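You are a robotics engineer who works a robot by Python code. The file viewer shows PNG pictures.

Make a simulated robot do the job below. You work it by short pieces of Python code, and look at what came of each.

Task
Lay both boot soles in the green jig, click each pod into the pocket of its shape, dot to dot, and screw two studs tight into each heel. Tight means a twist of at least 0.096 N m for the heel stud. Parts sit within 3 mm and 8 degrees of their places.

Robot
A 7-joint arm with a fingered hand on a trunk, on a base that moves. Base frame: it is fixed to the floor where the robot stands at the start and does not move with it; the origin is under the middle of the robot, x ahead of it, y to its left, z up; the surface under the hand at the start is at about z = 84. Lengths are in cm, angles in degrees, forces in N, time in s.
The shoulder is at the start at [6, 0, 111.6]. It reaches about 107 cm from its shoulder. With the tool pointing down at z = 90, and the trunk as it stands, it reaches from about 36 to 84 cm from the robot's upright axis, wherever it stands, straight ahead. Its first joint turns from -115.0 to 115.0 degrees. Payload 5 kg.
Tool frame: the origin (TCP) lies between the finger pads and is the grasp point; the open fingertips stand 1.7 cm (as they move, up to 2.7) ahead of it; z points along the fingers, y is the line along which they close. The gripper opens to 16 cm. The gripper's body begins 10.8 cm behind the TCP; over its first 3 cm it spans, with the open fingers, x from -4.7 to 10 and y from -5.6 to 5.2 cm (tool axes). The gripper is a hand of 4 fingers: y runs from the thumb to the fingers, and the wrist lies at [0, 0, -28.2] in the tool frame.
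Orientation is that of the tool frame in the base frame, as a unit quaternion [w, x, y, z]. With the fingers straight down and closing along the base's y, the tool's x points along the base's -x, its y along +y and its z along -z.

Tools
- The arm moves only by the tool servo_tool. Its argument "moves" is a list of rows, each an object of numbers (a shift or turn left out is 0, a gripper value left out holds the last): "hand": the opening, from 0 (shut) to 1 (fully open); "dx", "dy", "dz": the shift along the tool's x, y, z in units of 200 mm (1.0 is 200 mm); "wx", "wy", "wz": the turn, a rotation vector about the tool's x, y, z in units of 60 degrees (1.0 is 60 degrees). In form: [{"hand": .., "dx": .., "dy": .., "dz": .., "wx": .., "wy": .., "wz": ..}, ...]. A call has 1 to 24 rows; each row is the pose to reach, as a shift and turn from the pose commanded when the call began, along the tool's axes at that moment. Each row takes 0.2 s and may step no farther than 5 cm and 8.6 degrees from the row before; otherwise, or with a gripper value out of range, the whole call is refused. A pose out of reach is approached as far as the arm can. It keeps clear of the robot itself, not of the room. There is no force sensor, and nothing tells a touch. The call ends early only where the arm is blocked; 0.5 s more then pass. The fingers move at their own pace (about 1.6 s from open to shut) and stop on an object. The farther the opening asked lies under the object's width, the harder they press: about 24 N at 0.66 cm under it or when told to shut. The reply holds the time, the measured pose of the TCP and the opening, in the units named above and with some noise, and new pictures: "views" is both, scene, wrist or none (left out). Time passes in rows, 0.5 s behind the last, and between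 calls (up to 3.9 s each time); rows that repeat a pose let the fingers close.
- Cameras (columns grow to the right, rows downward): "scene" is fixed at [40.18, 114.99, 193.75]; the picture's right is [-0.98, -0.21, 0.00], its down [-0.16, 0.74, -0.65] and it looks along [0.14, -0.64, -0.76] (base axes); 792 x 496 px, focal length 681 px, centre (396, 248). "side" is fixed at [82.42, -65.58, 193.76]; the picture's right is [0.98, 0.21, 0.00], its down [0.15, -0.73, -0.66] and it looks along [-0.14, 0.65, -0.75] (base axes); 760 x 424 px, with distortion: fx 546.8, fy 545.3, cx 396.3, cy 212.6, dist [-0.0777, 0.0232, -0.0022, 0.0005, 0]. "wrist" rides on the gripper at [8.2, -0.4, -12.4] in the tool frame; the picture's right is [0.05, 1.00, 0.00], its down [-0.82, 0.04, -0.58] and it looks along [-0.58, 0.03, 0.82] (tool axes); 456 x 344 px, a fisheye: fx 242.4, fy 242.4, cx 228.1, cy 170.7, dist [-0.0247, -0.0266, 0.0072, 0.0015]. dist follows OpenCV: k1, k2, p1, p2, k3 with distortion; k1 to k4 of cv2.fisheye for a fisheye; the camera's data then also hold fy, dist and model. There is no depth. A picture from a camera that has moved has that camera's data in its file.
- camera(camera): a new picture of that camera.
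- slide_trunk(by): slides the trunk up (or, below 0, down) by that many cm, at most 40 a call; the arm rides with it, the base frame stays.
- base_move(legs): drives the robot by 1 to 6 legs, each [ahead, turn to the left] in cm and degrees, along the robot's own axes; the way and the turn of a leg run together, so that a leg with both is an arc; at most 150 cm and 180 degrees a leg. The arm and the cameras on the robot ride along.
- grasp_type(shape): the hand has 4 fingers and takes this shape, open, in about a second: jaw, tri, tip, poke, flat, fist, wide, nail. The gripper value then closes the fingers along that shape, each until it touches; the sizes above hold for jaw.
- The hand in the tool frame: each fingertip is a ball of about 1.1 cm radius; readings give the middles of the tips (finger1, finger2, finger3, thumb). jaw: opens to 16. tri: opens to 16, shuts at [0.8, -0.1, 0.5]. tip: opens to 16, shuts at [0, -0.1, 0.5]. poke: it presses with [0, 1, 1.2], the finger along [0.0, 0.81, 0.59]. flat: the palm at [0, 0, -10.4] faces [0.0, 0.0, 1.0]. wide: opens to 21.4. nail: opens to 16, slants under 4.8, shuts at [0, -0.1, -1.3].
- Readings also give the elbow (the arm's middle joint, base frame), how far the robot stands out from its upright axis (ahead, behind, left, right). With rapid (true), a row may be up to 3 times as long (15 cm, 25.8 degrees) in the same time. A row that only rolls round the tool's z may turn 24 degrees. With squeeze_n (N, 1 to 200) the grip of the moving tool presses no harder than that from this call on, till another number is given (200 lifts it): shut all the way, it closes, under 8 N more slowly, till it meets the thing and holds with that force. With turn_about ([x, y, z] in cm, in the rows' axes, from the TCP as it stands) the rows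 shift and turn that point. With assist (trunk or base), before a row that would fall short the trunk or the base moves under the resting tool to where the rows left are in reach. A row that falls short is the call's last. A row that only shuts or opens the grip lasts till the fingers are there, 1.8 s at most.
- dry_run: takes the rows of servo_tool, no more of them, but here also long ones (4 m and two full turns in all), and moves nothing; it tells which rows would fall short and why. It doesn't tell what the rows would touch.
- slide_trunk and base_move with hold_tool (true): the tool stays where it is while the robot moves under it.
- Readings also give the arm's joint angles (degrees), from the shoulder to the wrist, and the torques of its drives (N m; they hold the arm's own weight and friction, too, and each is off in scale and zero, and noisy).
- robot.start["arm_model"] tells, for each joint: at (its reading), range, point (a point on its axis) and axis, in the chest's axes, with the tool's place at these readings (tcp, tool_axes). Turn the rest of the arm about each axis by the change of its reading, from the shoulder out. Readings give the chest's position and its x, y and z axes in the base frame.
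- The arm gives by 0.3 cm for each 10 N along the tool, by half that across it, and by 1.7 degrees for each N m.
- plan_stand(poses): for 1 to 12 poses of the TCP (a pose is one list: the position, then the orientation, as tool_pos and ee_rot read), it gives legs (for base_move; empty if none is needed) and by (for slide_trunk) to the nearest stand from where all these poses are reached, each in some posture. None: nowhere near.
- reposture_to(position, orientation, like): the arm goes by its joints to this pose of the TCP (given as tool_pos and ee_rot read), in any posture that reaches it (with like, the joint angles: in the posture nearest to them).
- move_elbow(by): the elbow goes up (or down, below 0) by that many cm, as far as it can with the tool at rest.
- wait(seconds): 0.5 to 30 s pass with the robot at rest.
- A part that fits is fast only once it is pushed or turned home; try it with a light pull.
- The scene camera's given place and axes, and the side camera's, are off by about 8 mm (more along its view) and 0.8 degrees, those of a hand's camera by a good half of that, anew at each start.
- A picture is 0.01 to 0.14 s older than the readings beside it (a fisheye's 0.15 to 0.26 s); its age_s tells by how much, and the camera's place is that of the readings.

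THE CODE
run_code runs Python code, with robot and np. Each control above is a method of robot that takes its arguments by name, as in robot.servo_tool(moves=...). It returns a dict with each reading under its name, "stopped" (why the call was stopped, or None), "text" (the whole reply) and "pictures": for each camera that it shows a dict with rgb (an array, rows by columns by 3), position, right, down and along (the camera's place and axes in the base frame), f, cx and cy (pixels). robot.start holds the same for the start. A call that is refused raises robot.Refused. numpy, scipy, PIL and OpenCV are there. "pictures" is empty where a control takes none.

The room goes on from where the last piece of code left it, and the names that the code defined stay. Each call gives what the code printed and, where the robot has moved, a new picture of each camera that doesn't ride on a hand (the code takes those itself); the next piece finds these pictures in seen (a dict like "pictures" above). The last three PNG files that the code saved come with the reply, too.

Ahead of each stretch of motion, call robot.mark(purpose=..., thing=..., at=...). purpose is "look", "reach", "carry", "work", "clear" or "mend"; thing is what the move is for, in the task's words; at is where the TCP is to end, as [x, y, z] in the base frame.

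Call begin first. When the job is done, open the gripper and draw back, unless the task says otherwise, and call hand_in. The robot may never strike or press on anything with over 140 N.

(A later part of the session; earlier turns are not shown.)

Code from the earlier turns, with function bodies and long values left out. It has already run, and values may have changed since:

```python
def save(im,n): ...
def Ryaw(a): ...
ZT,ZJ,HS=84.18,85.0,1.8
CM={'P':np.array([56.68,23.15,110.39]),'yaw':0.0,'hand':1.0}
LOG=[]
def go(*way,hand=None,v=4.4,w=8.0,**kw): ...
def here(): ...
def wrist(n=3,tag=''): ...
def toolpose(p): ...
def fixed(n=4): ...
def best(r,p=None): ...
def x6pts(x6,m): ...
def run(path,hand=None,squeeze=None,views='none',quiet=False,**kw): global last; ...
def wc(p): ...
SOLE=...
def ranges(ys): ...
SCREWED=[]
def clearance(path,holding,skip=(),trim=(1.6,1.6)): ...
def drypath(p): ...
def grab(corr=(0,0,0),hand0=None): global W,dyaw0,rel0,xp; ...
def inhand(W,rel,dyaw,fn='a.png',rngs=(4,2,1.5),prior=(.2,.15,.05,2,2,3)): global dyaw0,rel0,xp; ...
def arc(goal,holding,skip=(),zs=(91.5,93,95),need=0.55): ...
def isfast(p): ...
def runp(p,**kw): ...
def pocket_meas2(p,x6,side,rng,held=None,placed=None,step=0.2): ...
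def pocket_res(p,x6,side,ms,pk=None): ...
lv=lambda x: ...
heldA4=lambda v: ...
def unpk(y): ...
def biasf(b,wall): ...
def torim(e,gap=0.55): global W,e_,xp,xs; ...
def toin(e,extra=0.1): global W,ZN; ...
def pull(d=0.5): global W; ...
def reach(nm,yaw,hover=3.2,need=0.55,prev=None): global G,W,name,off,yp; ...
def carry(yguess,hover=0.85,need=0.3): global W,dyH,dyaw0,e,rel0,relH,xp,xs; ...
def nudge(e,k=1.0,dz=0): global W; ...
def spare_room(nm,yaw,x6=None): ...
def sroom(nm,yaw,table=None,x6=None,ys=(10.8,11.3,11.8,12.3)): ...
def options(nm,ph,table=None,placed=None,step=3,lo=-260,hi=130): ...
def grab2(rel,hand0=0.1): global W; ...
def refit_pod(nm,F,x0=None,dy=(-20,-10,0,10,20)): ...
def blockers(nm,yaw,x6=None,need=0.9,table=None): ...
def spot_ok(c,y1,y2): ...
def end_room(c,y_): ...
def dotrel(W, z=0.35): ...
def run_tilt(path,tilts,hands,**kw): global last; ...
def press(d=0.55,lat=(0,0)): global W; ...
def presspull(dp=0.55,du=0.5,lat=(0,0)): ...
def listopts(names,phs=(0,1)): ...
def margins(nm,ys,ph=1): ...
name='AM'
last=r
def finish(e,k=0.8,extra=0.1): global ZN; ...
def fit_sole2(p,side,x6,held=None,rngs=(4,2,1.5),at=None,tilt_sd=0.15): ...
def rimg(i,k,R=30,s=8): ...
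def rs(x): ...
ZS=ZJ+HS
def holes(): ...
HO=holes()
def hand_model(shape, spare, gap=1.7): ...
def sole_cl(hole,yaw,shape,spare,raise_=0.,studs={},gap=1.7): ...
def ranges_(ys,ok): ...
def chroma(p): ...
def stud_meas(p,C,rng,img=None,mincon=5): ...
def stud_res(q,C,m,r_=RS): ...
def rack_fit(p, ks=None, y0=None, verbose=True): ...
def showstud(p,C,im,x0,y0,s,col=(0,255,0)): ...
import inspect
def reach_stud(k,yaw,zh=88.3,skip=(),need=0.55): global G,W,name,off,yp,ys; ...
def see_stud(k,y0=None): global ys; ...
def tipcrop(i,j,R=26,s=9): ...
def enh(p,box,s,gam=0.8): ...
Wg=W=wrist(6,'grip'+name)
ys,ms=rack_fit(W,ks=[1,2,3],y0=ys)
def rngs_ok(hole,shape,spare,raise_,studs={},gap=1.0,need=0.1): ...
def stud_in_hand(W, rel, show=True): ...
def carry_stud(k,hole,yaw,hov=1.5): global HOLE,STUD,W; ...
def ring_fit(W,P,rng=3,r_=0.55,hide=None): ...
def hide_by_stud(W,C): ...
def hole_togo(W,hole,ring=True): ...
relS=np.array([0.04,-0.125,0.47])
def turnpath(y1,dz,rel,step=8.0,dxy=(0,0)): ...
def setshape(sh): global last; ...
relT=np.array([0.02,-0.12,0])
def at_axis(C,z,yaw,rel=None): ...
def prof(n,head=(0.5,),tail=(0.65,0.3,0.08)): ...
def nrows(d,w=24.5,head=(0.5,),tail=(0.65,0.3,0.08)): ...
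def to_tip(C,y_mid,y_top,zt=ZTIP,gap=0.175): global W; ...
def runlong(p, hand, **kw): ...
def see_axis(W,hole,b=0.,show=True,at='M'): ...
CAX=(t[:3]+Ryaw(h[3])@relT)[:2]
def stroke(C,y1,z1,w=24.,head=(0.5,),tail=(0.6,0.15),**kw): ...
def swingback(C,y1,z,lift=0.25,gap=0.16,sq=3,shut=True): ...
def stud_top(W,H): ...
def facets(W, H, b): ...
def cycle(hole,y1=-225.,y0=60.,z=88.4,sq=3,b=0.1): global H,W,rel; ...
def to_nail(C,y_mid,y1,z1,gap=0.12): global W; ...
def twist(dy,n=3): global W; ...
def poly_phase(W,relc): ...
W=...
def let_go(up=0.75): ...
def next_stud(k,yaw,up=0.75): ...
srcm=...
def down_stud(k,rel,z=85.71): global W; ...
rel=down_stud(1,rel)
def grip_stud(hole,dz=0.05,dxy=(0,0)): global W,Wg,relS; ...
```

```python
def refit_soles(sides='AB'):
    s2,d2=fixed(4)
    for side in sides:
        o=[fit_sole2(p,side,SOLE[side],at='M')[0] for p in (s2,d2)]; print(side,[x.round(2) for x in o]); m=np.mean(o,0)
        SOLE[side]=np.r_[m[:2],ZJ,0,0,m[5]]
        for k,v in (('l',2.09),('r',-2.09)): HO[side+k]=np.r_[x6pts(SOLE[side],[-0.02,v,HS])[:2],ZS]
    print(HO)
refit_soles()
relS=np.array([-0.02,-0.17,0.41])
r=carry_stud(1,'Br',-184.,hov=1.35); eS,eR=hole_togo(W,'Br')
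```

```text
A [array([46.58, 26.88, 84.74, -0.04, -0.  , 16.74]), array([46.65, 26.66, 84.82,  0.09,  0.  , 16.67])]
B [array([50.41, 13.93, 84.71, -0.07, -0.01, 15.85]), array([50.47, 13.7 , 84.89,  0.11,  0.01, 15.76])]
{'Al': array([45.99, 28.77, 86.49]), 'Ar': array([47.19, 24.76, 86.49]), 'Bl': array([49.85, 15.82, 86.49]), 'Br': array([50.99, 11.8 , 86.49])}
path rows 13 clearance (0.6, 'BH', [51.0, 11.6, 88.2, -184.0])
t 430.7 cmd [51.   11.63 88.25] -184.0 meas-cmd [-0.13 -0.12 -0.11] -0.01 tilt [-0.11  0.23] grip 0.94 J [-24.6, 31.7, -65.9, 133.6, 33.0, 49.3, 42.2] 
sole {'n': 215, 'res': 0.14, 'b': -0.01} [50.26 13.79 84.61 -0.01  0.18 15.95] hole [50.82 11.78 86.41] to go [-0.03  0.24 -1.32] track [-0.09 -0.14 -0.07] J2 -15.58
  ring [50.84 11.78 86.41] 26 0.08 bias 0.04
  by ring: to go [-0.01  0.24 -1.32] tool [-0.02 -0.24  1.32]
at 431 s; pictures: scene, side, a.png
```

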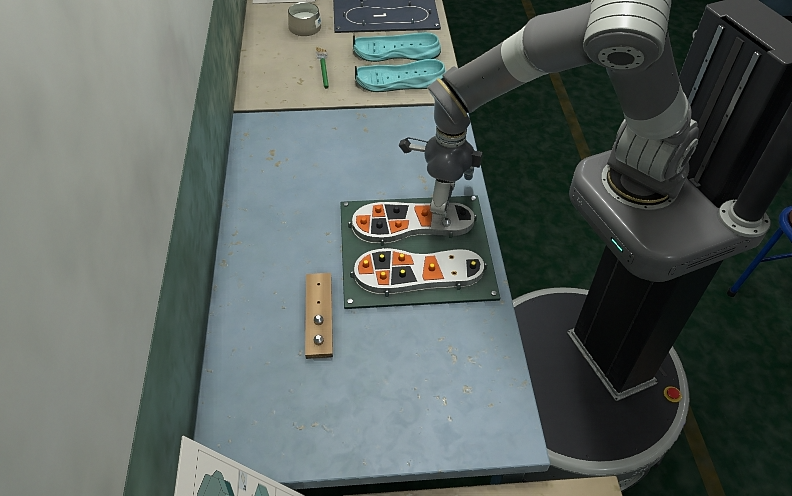

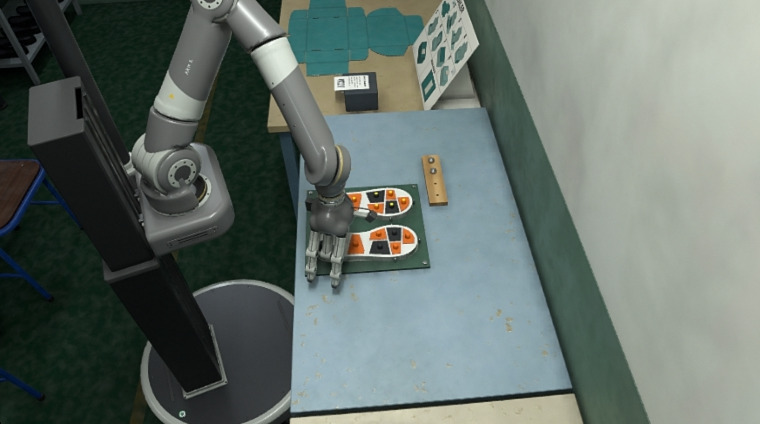

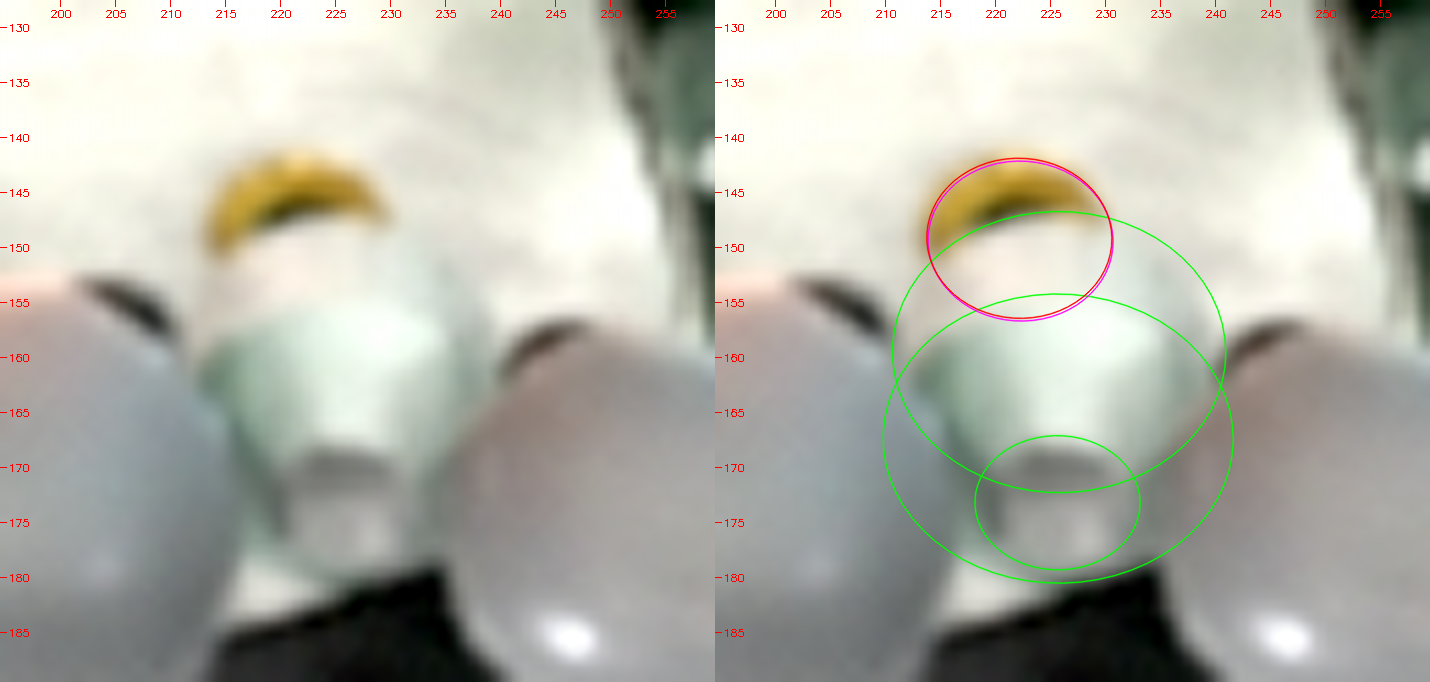

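```python
def step_to(e,b,k=0.65,ring=True,tag='rim'):
    global W,eS,eR
    h=here(); t=h+np.r_[k*e[:2],e[2]+b,0]; r=run([h+(t-h)*[1,1,.6,1],t]); W=wrist(4,tag+name); eS,eR=hole_togo(W,HOLE,ring=ring); print(r['joint torques']); return r
r=step_to((eS+eR)/2,0.92)
```

```text
t 431.4 cmd [50.98 11.78 87.85] -184.0 meas-cmd [ 0.09 -0.01  0.04] -0.01 tilt [-0.11  0.23] grip 0.94 J [-24.6, 32.1, -65.2, 133.6, 33.7, 49.0, 42.2] 
sole {'n': 218, 'res': 0.15, 'b': -0.0} [50.19 13.94 84.74  0.01  0.2  15.96] hole [50.75 11.93 86.54] to go [-0.09 -0.02 -0.99] track [-0.01  0.06  0.06] J2 -15.88
[0.77, -15.88, -7.29, -5.98, 0.25, 0.01, 0.18]
at 431 s; pictures: scene, side, a.png
```

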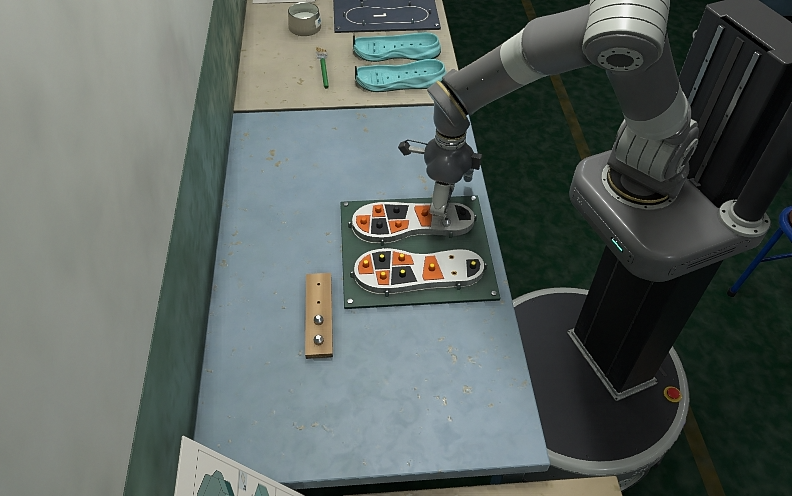

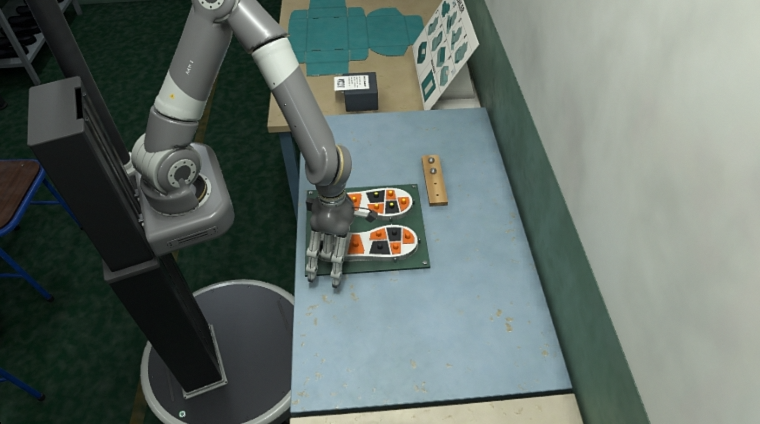

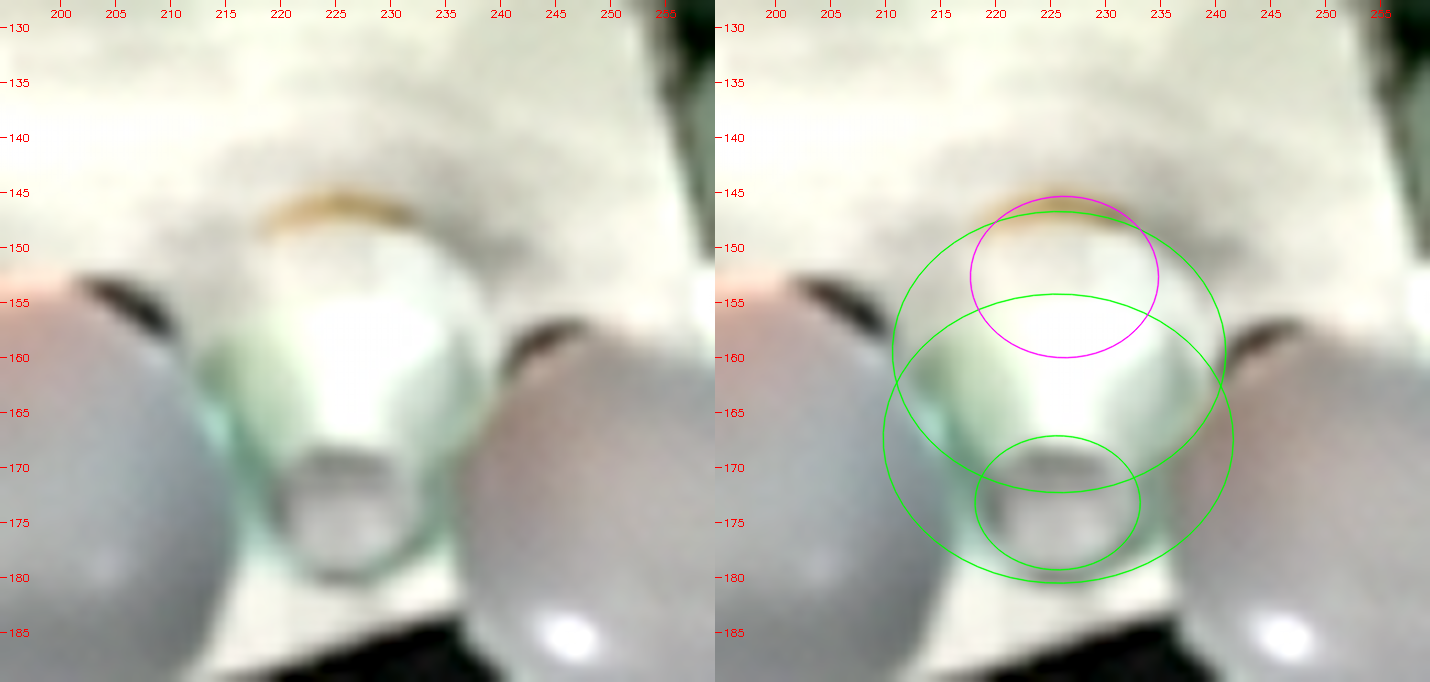

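```python
def feed(e,k=0.8,b=0.33):
    global W,eS,eR
    robot.mark(purpose='work',thing='heel stud',at=list(CM['P']+[0,0,e[2]+b]))
    h=here(); t=h+np.r_[k*e[:2],e[2]+b,0]; r=run([h+(t-h)*[1,1,.25,1],h+(t-h)*[1,1,.6,1],h+(t-h)*[1,1,.9,1],t]); W=wrist(4,'in'+name); eS,eR=hole_togo(W,HOLE,ring=False); print(r['joint torques'],r['grip_width']); return r
r=feed(eS+[0.02,0,0])
```

```text
t 432.5 cmd [50.93 11.76 87.19] -184.0 meas-cmd [0.01 0.04 0.23] -0.01 tilt [0.01 0.23] grip 0.97 J [-23.8, 32.4, -64.3, 133.9, 35.0, 48.1, 41.6] 
sole {'n': 215, 'res': 0.15, 'b': -0.01} [50.15 13.95 84.76  0.01  0.21 15.96] hole [50.71 11.94 86.56] to go [ 0.02 -0.03 -0.44] track [-0.06  0.07  0.23] J2 -13.88
[0.23, -13.88, -4.06, -3.44, 0.23, 0.58, 0.14] 0.97
at 433 s; pictures: scene, side, a.png
```

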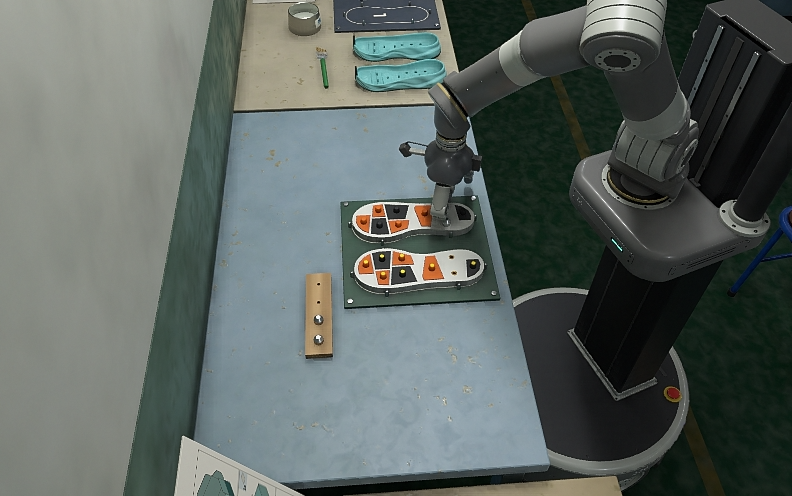

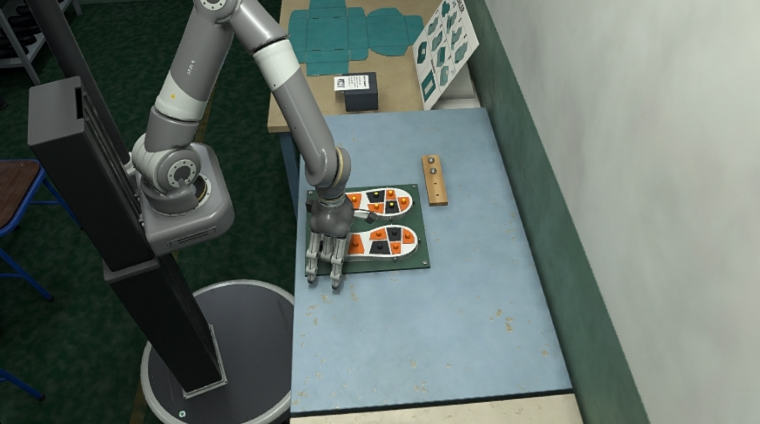

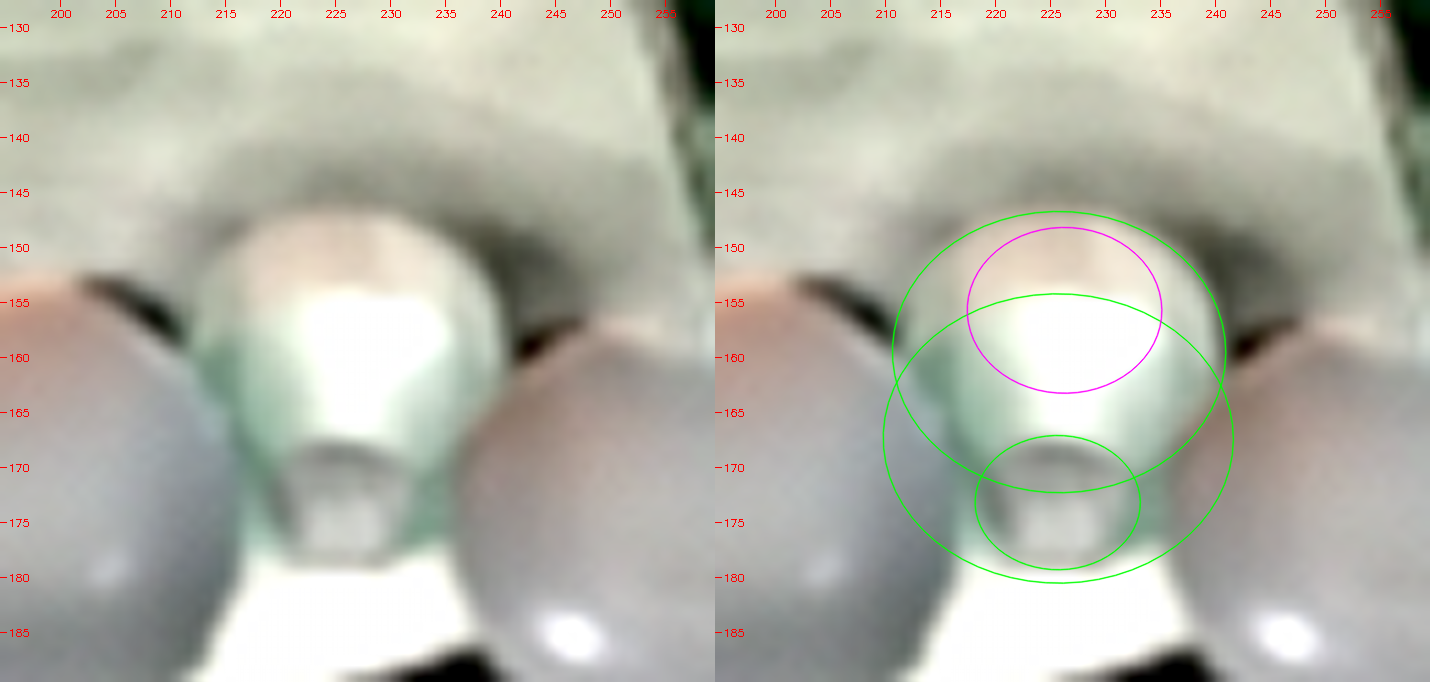

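```python
def nb(hole):
    o=hole[0]+('l' if hole[1]=='r' else 'r')
    return {o:0} if any(np.linalg.norm(HO[o][:2]-s_)<0.6 for s_ in SCREWED) else {}
def pathcl(p,hole,spare,gap,shape='tip'):
    pts=np.vstack([here(),p]); pts=np.vstack([pts[:-1]+(pts[1:]-pts[:-1])*t for t in(0,.33,.67)]+[pts[-1:]])
    return min((round(float(sole_cl(hole,q[3],shape,spare,q[2]+0.08-ZS-(1.9 if shape=='tip' else 0.05),nb(hole),gap)[0]),2),round(q[3])) for q in pts)
def startturn(y1):
    global W,CAX,eS,eR
    C1=(best(last,W)[:2]+CM['P'][:2])/2+(Ryaw(CM['yaw'])@relS)[:2]+eS[:2]
    h=here(); n=nrows(y1-h[3],12.,(0.5,),(0.6,0.2)); C0=(h[:3]+Ryaw(h[3])@relS)[:2]
    p=np.array([at_axis(C0,h[2]-0.02*a,h[3]+(y1-h[3])*a,relS) for a in prof(n,(0.5,),(0.6,0.2))]); print('clear',pathcl(p,HOLE,'down',1.0,'nail')); assert drypath(p)
    r=runp(p); W=wrist(4,'turn'+name); eS,eR=hole_togo(W,HOLE,ring=False)
    C2=(best(last,W)[:2]+CM['P'][:2])/2+(Ryaw(CM['yaw'])@relS)[:2]+eS[:2]; CAX=(C1+C2)/2; print(C1,C2,r['joint torques'],r['grip_width'])
startturn(-248.)
```

```text
clear (0.08, -240)
t 434.5 cmd [50.77 11.85 87.17] -248.0 meas-cmd [0.04 0.04 0.19] 0.17 tilt [-0.22 -0.13] grip 1.02 J [-32.0, 46.9, -76.7, 133.9, 45.0, 62.8, 89.7] 
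sole {'n': 291, 'res': 0.14, 'b': 0.14} [50.39 14.03 84.83  0.02  0.31 15.15] hole [50.92 12.01 86.63] to go [-0.02 -0.02 -0.45] track [0.05 0.07 0.25] J2 -16.01
[50.91 11.94] [50.92 11.95] [-0.22, -16.01, -7.43, -4.17, 0.33, 0.62, 0.1] 1.02
at 434 s; pictures: scene, side, a.png
```

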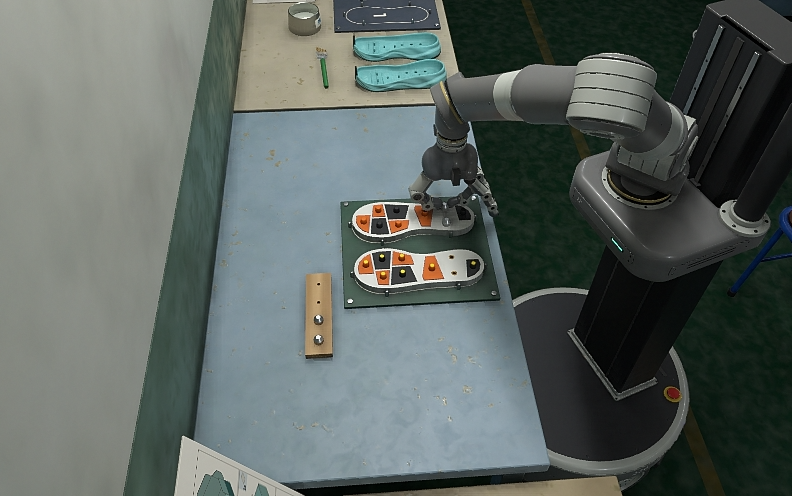

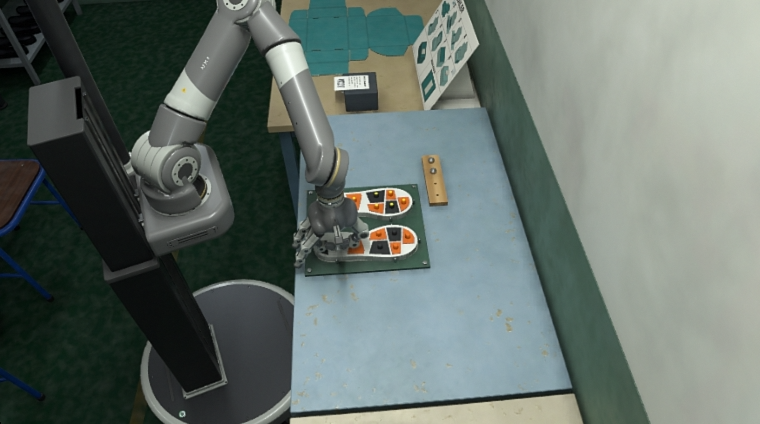

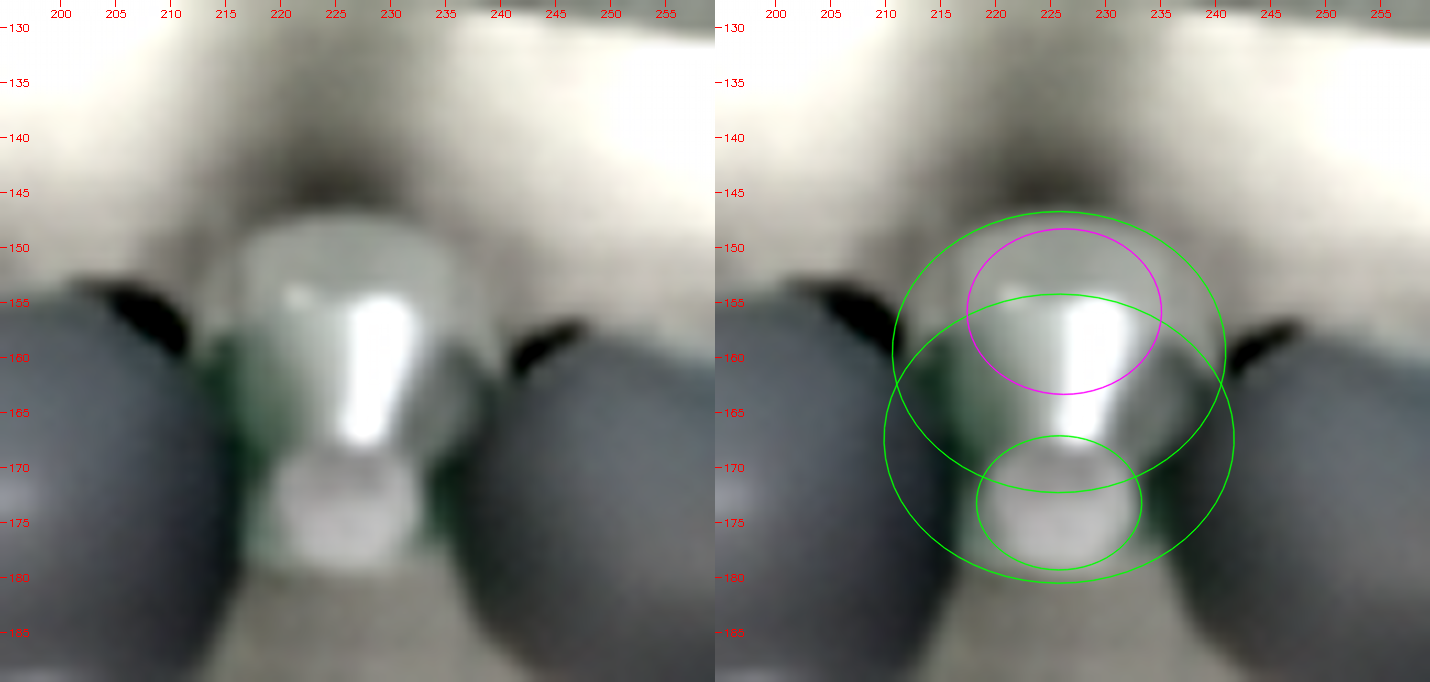

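```python
r=to_tip(CAX,-190.,56.,zt=88.62,gap=0.16); rel,H=see_axis(W,'Br',0.45); print(stud_top(W,H))
```

```text
t 437.6 cmd [50.87 11.83 91.5 ] -190.0 meas-cmd [ 0.01  0.1  -0.04] 0.13 tilt [ 0. -0.] grip 15.74 J [-31.8, 29.1, -73.4, 132.9, 26.3, 53.5, 51.8] 
t 440.7 cmd [50.83 12.03 88.62] 56.0 meas-cmd [-0.15  0.01  0.01] 0.21 tilt [0.05 0.16] grip 2.67 J [18.1, 14.8, -15.7, 134.1, -1.8, 36.9, -159.2] 
sole {'n': 238, 'res': 0.15, 'b': 0.01} [50.27 13.98 84.61  0.01 -0.08 15.68] hole in tool [ 0.07 -0.21  2.16] track [-0.12  0.03 -0.03] torq [1.48, -17.13, 0.5, -7.1, 0.23, 0.17, 0.11] tips [[2.99, 12.45, -1.37], [-0.03, 2.17, 0.67], [-3.09, 12.13, -1.26], [0.05, -2.66, 0.41]]
[ 0.47 -0.03  6.22]
at 441 s; pictures: scene, side, a.png
```

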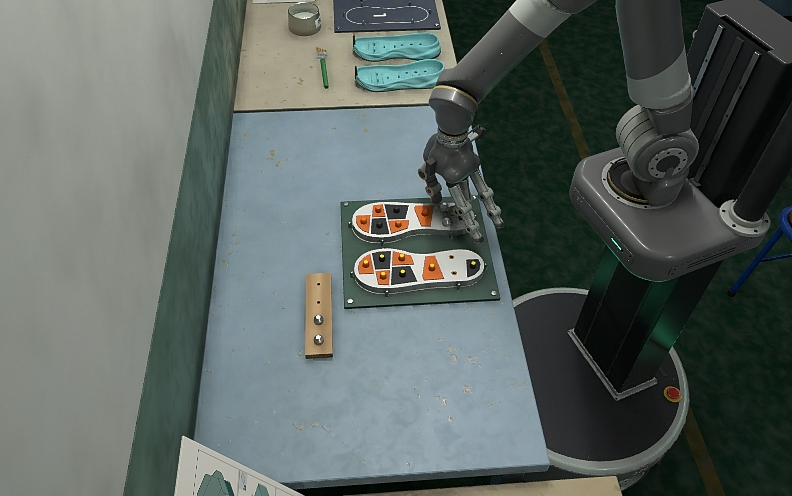

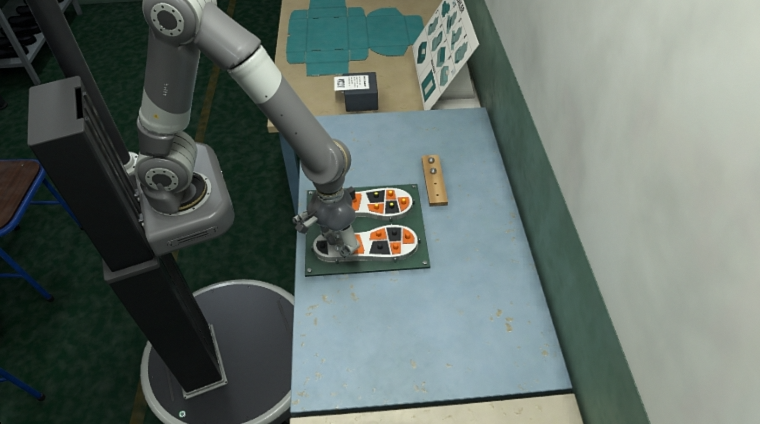

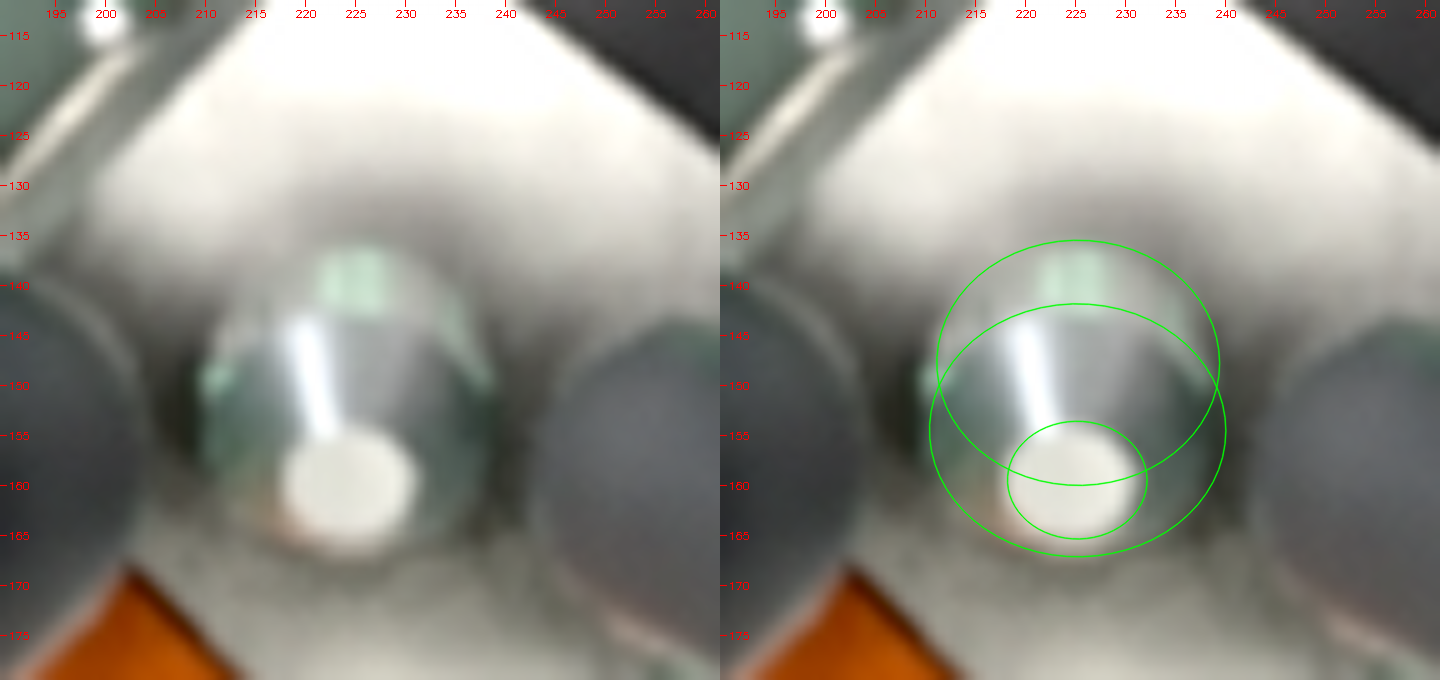

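```python
def swingback(C,y1,z,sq=3,gap=0.145):
    lift=1.3 if nb(HOLE) else 0.3
    hd,tl=((0.1,0.55),(0.6,0.15,0.0)) if lift>1 else ((0.2,0.6),(0.6,0.15))
    h=here(); n=nrows(y1-h[3],24.,hd,tl); f=prof(n,hd,tl); C0=(h[:3]+Ryaw(h[3])@relT)[:2]
    up=np.ones(n); up[0]=0.6; up[-3:]=[0.75,0.25,0] if lift>1 else [0.7,0.2,0]
    p=[h]+[at_axis(C0+(np.asarray(C)-C0)*a,h[2]+(z-h[2])*a+lift*u,h[3]+(y1-h[3])*a) for a,u in zip(f,up)]; hs=[gap]*(len(p)-1)+[0.125]
    c=pathcl(np.array(p),HOLE,'up',gap*16); assert c[0]>0.25,c
    p+=[p[-1]]*2; hs+=[0,0]
    return runp(np.array(p),hand=hs,squeeze=sq,quiet=True)
zb=lambda b:88.42+0.4*max(b,0)
def after_grip(b):
    global W,rel,H,CAX
    W=wrist(4,'tipgrip'+name); rel,H=see_axis(W,HOLE,b); o=stud_top(W,H)
    Cm=(best(last,W)+Ryaw(CM['yaw'])@rel)[:2]; CAX=0.6*CAX+0.4*Cm; print('HEIGHT',o,'axis',Cm.round(2),CAX.round(2)); return o
def cycle(b,y1,y0,back=True):
    robot.mark(purpose='work',thing='heel stud',at=[CAX[0],CAX[1],zb(b)])
    f=last['fingertips']; assert min(f[0][1],f[2][1])>10.8 and last['grip_width']>0.8
    r=stroke(CAX,y1,zb(b-0.08),quiet=True); print('  end of stroke',r['time'],r['joint torques'][6],r['grip_width'],r['fingertips'],(np.array(r['tool_pos'])-CM['P']).round(2))
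    if not back: return
    r=swingback(CAX,y0,zb(b-0.08)); return after_grip(b-0.08)
robot.mark(purpose='work',thing='heel stud',at=list(CM['P']))
CAX=CAX+[-0.03,-0.06]; t=at_axis(CAX+[0.04,0],88.6,56.); r=run([t]*3,hand=[0.13,0,0],squeeze=3); o=after_grip(0.47)
o=cycle(0.46,-228.,56.)
```

```text
t 442.4 cmd [50.84 11.97 88.6 ] 56.0 meas-cmd [ 0.06 -0.01  0.08] 0.21 tilt [0.1  0.05] grip 1.22 J [18.1, 14.9, -15.7, 133.8, -1.9, 37.0, -159.2] 
sole {'n': 203, 'res': 0.13, 'b': 0.01} [50.37 13.87 84.72  0.02 -0.18 15.57] hole in tool [ 0.13 -0.14  2.13] track [0.08 0.03 0.06] torq [0.78, -17.55, -0.13, -6.95, 0.28, 0.33, 0.06] tips [[3.01, 11.5, -0.66], [-0.02, 1.63, 0.61], [-2.99, 11.43, -0.71], [0.05, -1.98, 0.4]]
HEIGHT [ 0.48 -0.03  6.6 ] axis [50.96 11.81] [50.91 11.86]
  end of stroke 445.6 0.0 1.12 [[2.91, 11.02, -0.29], [-0.02, 1.63, 0.61], [-2.97, 11.1, -0.46], [0.01, -1.91, 0.43]] [0.23 0.11 0.12]
sole {'n': 204, 'res': 0.14, 'b': 0.01} [50.45 13.94 84.8   0.02 -0.15 15.67] hole in tool [ 0.06 -0.17  2.2 ] track [0.08 0.1  0.17] torq [0.44, -16.71, -0.25, -7.01, 0.24, 0.29, 0.1] tips [[2.97, 11.8, -0.9], [-0.02, 1.63, 0.61], [-3.05, 11.33, -0.56], [-0.04, -2.02, 0.38]]
HEIGHT [ 0.42 -0.03  6.3 ] axis [51.01 11.89] [50.95 11.87]
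at 451 s; pictures: scene, side, a.png
```

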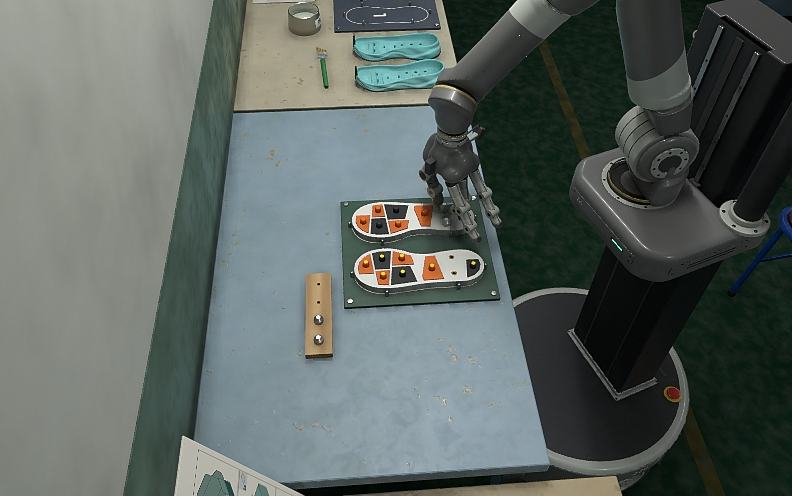

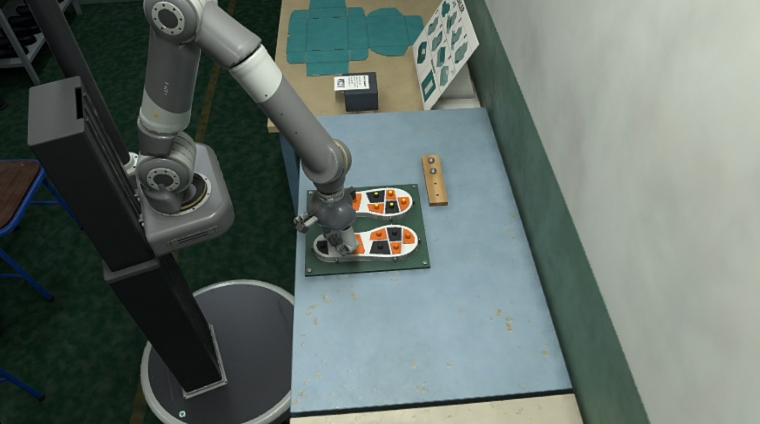

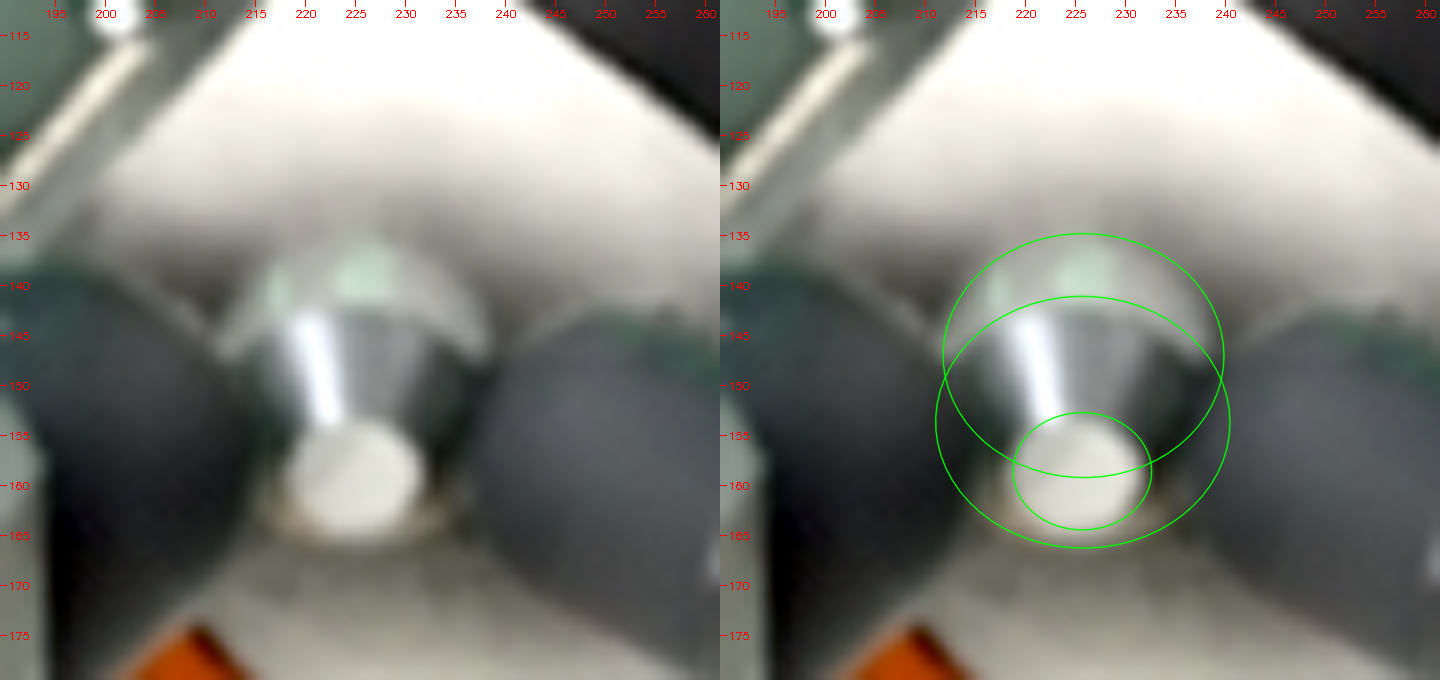

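```python
def after_grip(b):
    global W,rel,H,CAX
    W=wrist(4,'tipgrip'+name); rel,H=see_axis(W,HOLE,b); o=stud_top(W,H)
    Cm=((best(last,W)+CM['P'])/2+Ryaw(CM['yaw'])@rel)[:2]; CAX=0.7*CAX+0.3*Cm; print('HEIGHT',o,'axis',Cm.round(2),CAX.round(2)); return o
zb=lambda b:88.38+0.25*max(b,0)
CAX=np.array([50.93,11.85])
for b in (0.40,0.33):
    o=cycle(b,-228.,56.)
    if o[0]>b+0.02 or abs(rel[0])>0.25: break
```

```text
end of stroke 454.2 0.08 1.27 [[2.96, 11.01, -0.37], [-0.02, 1.63, 0.61], [-3.03, 11.12, -0.33], [0.04, -1.93, 0.39]] [0.12 0.03 0.19]
sole {'n': 201, 'res': 0.13, 'b': 0.02} [50.46 13.94 84.85  0.02 -0.11 15.68] hole in tool [-0.03 -0.14  2.03] track [ 0.04 -0.04  0.13] torq [0.63, -17.48, -0.16, -7.32, 0.25, 0.22, 0.06] tips [[2.99, 11.87, -0.87], [-0.02, 1.63, 0.61], [-3.01, 11.42, -0.58], [0.03, -1.99, 0.4]]
HEIGHT [ 0.32 -0.03  6.82] axis [51.   11.86] [50.95 11.85]
  end of stroke 462.5 0.12 1.32 [[2.97, 11.1, -0.36], [0.0, 1.49, 0.53], [-2.97, 11.15, -0.4], [-0.03, -1.92, 0.44]] [0.08 0.02 0.25]
sole {'n': 201, 'res': 0.13, 'b': 0.02} [50.45 13.91 84.68  0.02 -0.14 15.77] hole in tool [ 0.02 -0.13  2.  ] track [ 0.02 -0.02  0.07] torq [0.96, -17.12, -1.02, -6.81, 0.24, 0.32, 0.11] tips [[3.01, 11.77, -0.75], [-0.01, 1.53, 0.56], [-3.02, 11.54, -0.78], [-0.07, -1.97, 0.47]]
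HEIGHT [ 0.26 -0.03  6.4 ] axis [50.97 11.83] [50.96 11.85]
at 468 s; pictures: scene, side, a.png
```

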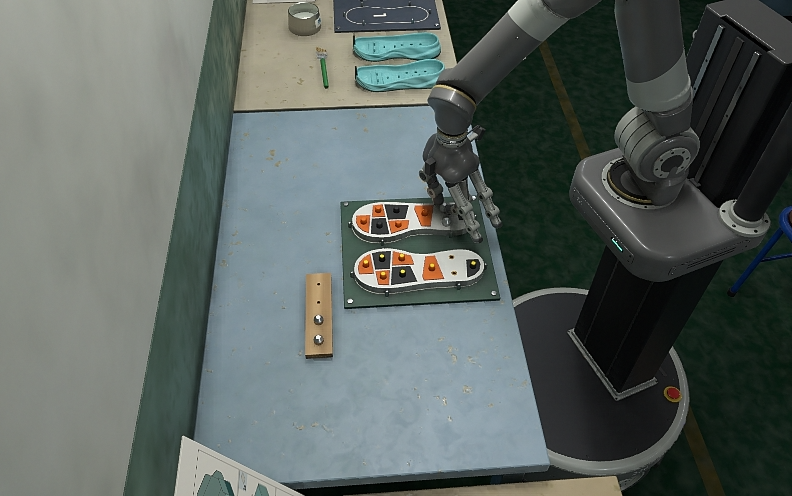

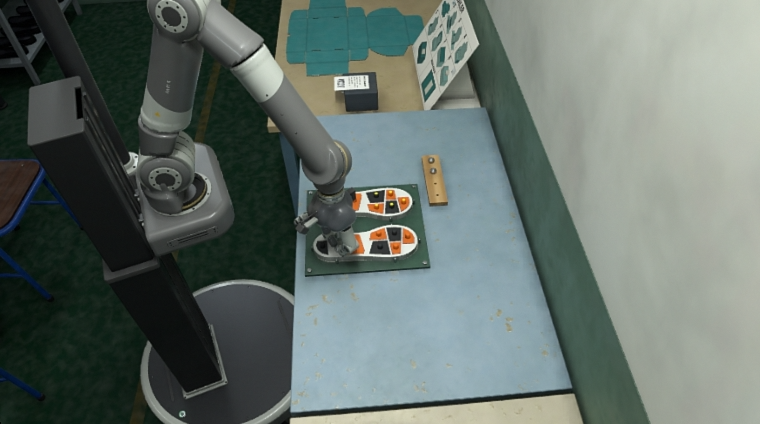

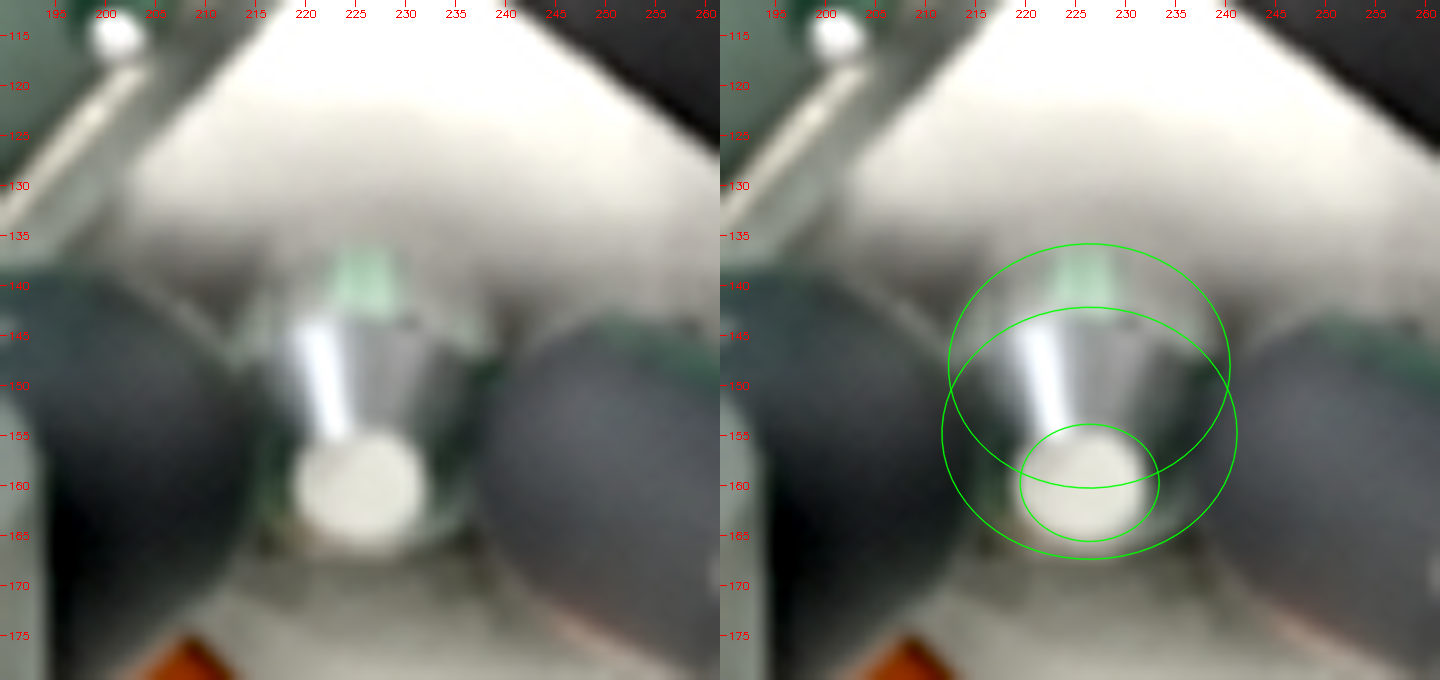

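```python
for b in (0.26,0.19):
    o=cycle(b,-232.,56.)
    if o[0]>b+0.02 or abs(rel[0])>0.25: break
```

```text
end of stroke 471.0 0.12 1.42 [[2.83, 11.12, -0.4], [-0.01, 1.53, 0.56], [-2.95, 11.13, -0.36], [-0.04, -1.77, 0.26]] [ 0.05 -0.01  0.11]
sole {'n': 201, 'res': 0.13, 'b': 0.02} [50.4  13.89 84.7   0.01 -0.17 15.57] hole in tool [-0.02 -0.05  1.92] track [ 0.04 -0.09  0.  ] torq [0.66, -15.85, -0.53, -6.27, 0.35, 0.53, 0.04] tips [[2.99, 11.33, -0.62], [0.03, 1.73, 0.62], [-3.01, 11.71, -0.81], [0.01, -1.9, 0.4]]
HEIGHT [ 0.18 -0.03  6.66] axis [50.94 11.87] [50.95 11.85]
  end of stroke 479.5 0.02 1.3 [[3.03, 11.03, -0.47], [-0.04, 1.64, 0.61], [-2.96, 11.15, -0.45], [0.03, -1.68, 0.36]] [0.14 0.07 0.22]
sole {'n': 197, 'res': 0.14, 'b': 0.01} [50.37 13.94 84.64  0.03 -0.14 15.72] hole in tool [ 0.08 -0.12  1.94] track [-0.    0.05 -0.02] torq [0.78, -16.21, -0.56, -5.63, 0.35, 0.71, 0.03] tips [[3.05, 11.64, -0.69], [-0.04, 1.64, 0.61], [-3.03, 11.44, -0.58], [-0.06, -1.9, 0.39]]
HEIGHT [ 0.15 -0.02  6.15] axis [50.91 11.82] [50.94 11.84]
at 485 s; pictures: scene, side, a.png
```

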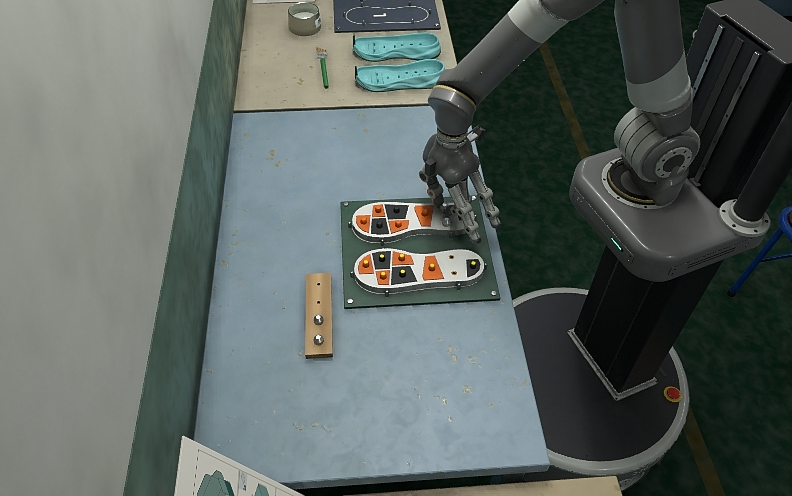

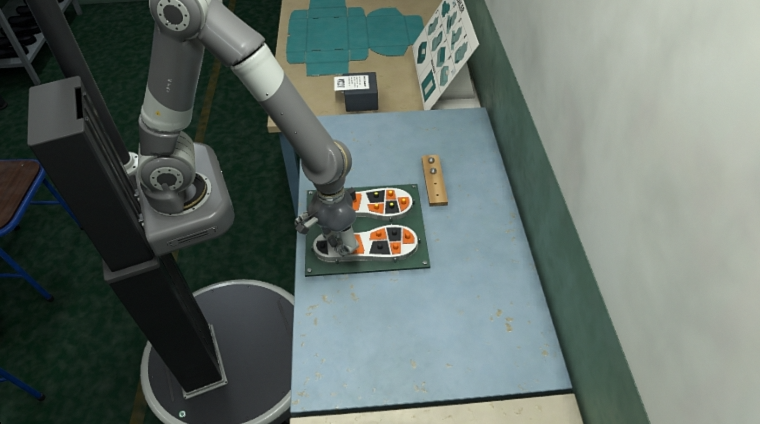

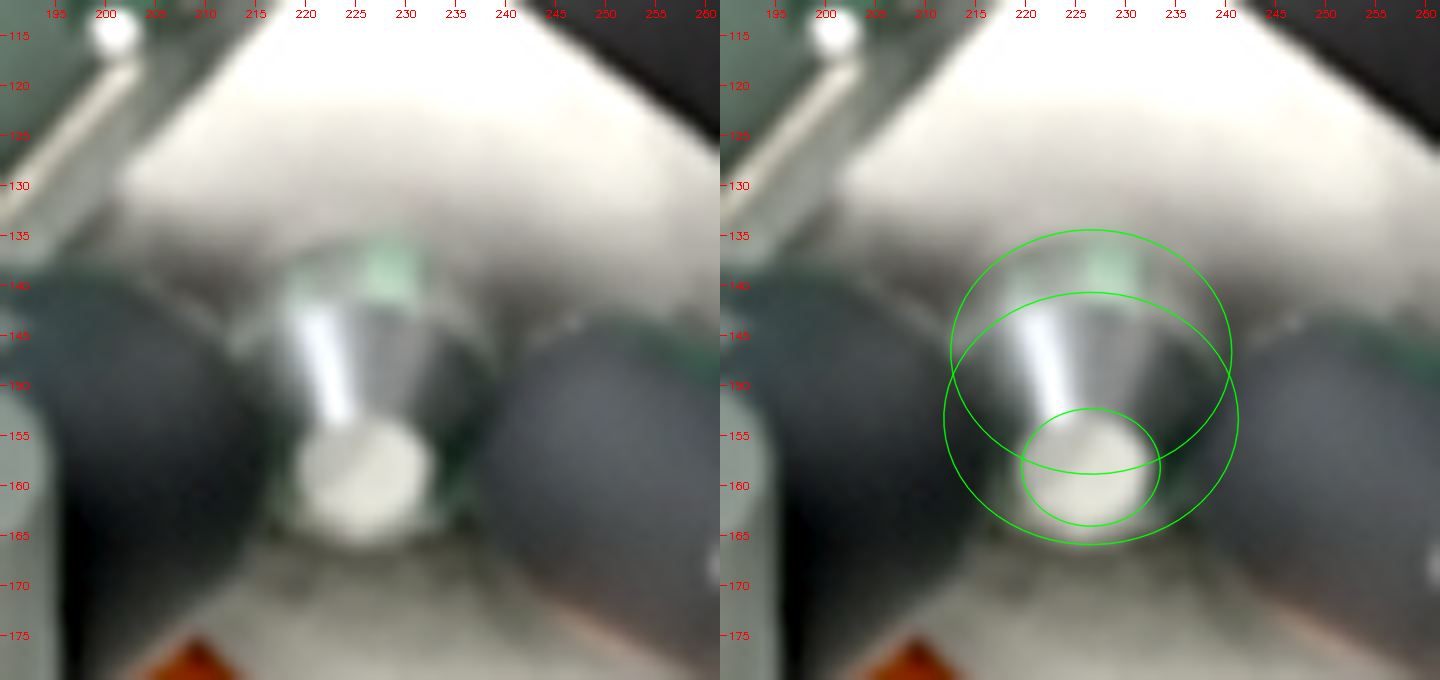

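```python
r=stroke(CAX,-245.,88.4,tail=(0.6,0.25,0.05,0.0))
W=wrist(4,'stroke'+name); rel,H=see_axis(W,'Br',0.05); print(stud_top(W,H))
for P_,y_,r_ in LOG[183:]:
    if r_['shape']=='tip' and y_<-200: print(round(y_),round(P_[2],2),r_['tool_pos'][2],r_['grip_width'],round(r_['fingertips'][1][1]-r_['fingertips'][3][1],2),r_['joint torques'][6])
```

```text
t 488.8 cmd [50.82 11.81 88.4 ] -245.0 meas-cmd [-0.01  0.03  0.26] -0.35 tilt [ 0.03 -0.16] grip 1.11 J [-36.3, 65.4, -88.3, 133.8, 48.0, 85.3, 72.3] 
sole {'n': 340, 'res': 0.14, 'b': 0.1} [50.36 14.04 84.64 -0.    0.08 15.56] hole in tool [-0.   -0.09  2.15] track [0.03 0.11 0.21] torq [0.32, -17.58, -10.4, -2.78, 0.09, 0.46, 0.03] tips [[3.03, 11.06, -0.35], [-0.04, 1.5, 0.6], [-2.92, 11.09, -0.37], [0.02, -1.67, 0.39]]
[0.08 0.01 4.73]
-235 88.47 88.59 1.34 3.76 0.15
-235 88.45 88.74 1.42 3.39 0.13
-280 88.35 88.57 1.39 3.56 0.22
-225 88.36 88.47 1.22 3.57 0.1
-225 88.36 88.69 1.06 3.3 0.06
-222 88.42 88.71 1.19 3.09 -0.03
-228 88.57 88.69 1.12 3.54 0.0
-228 88.46 88.65 1.27 3.56 0.08
-228 88.44 88.69 1.32 3.41 0.12
-232 88.42 88.53 1.42 3.3 0.12
-232 88.41 88.63 1.3 3.32 0.02
-245 88.4 88.66 1.11 3.17 0.03
at 489 s; pictures: scene, side, a.png
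```

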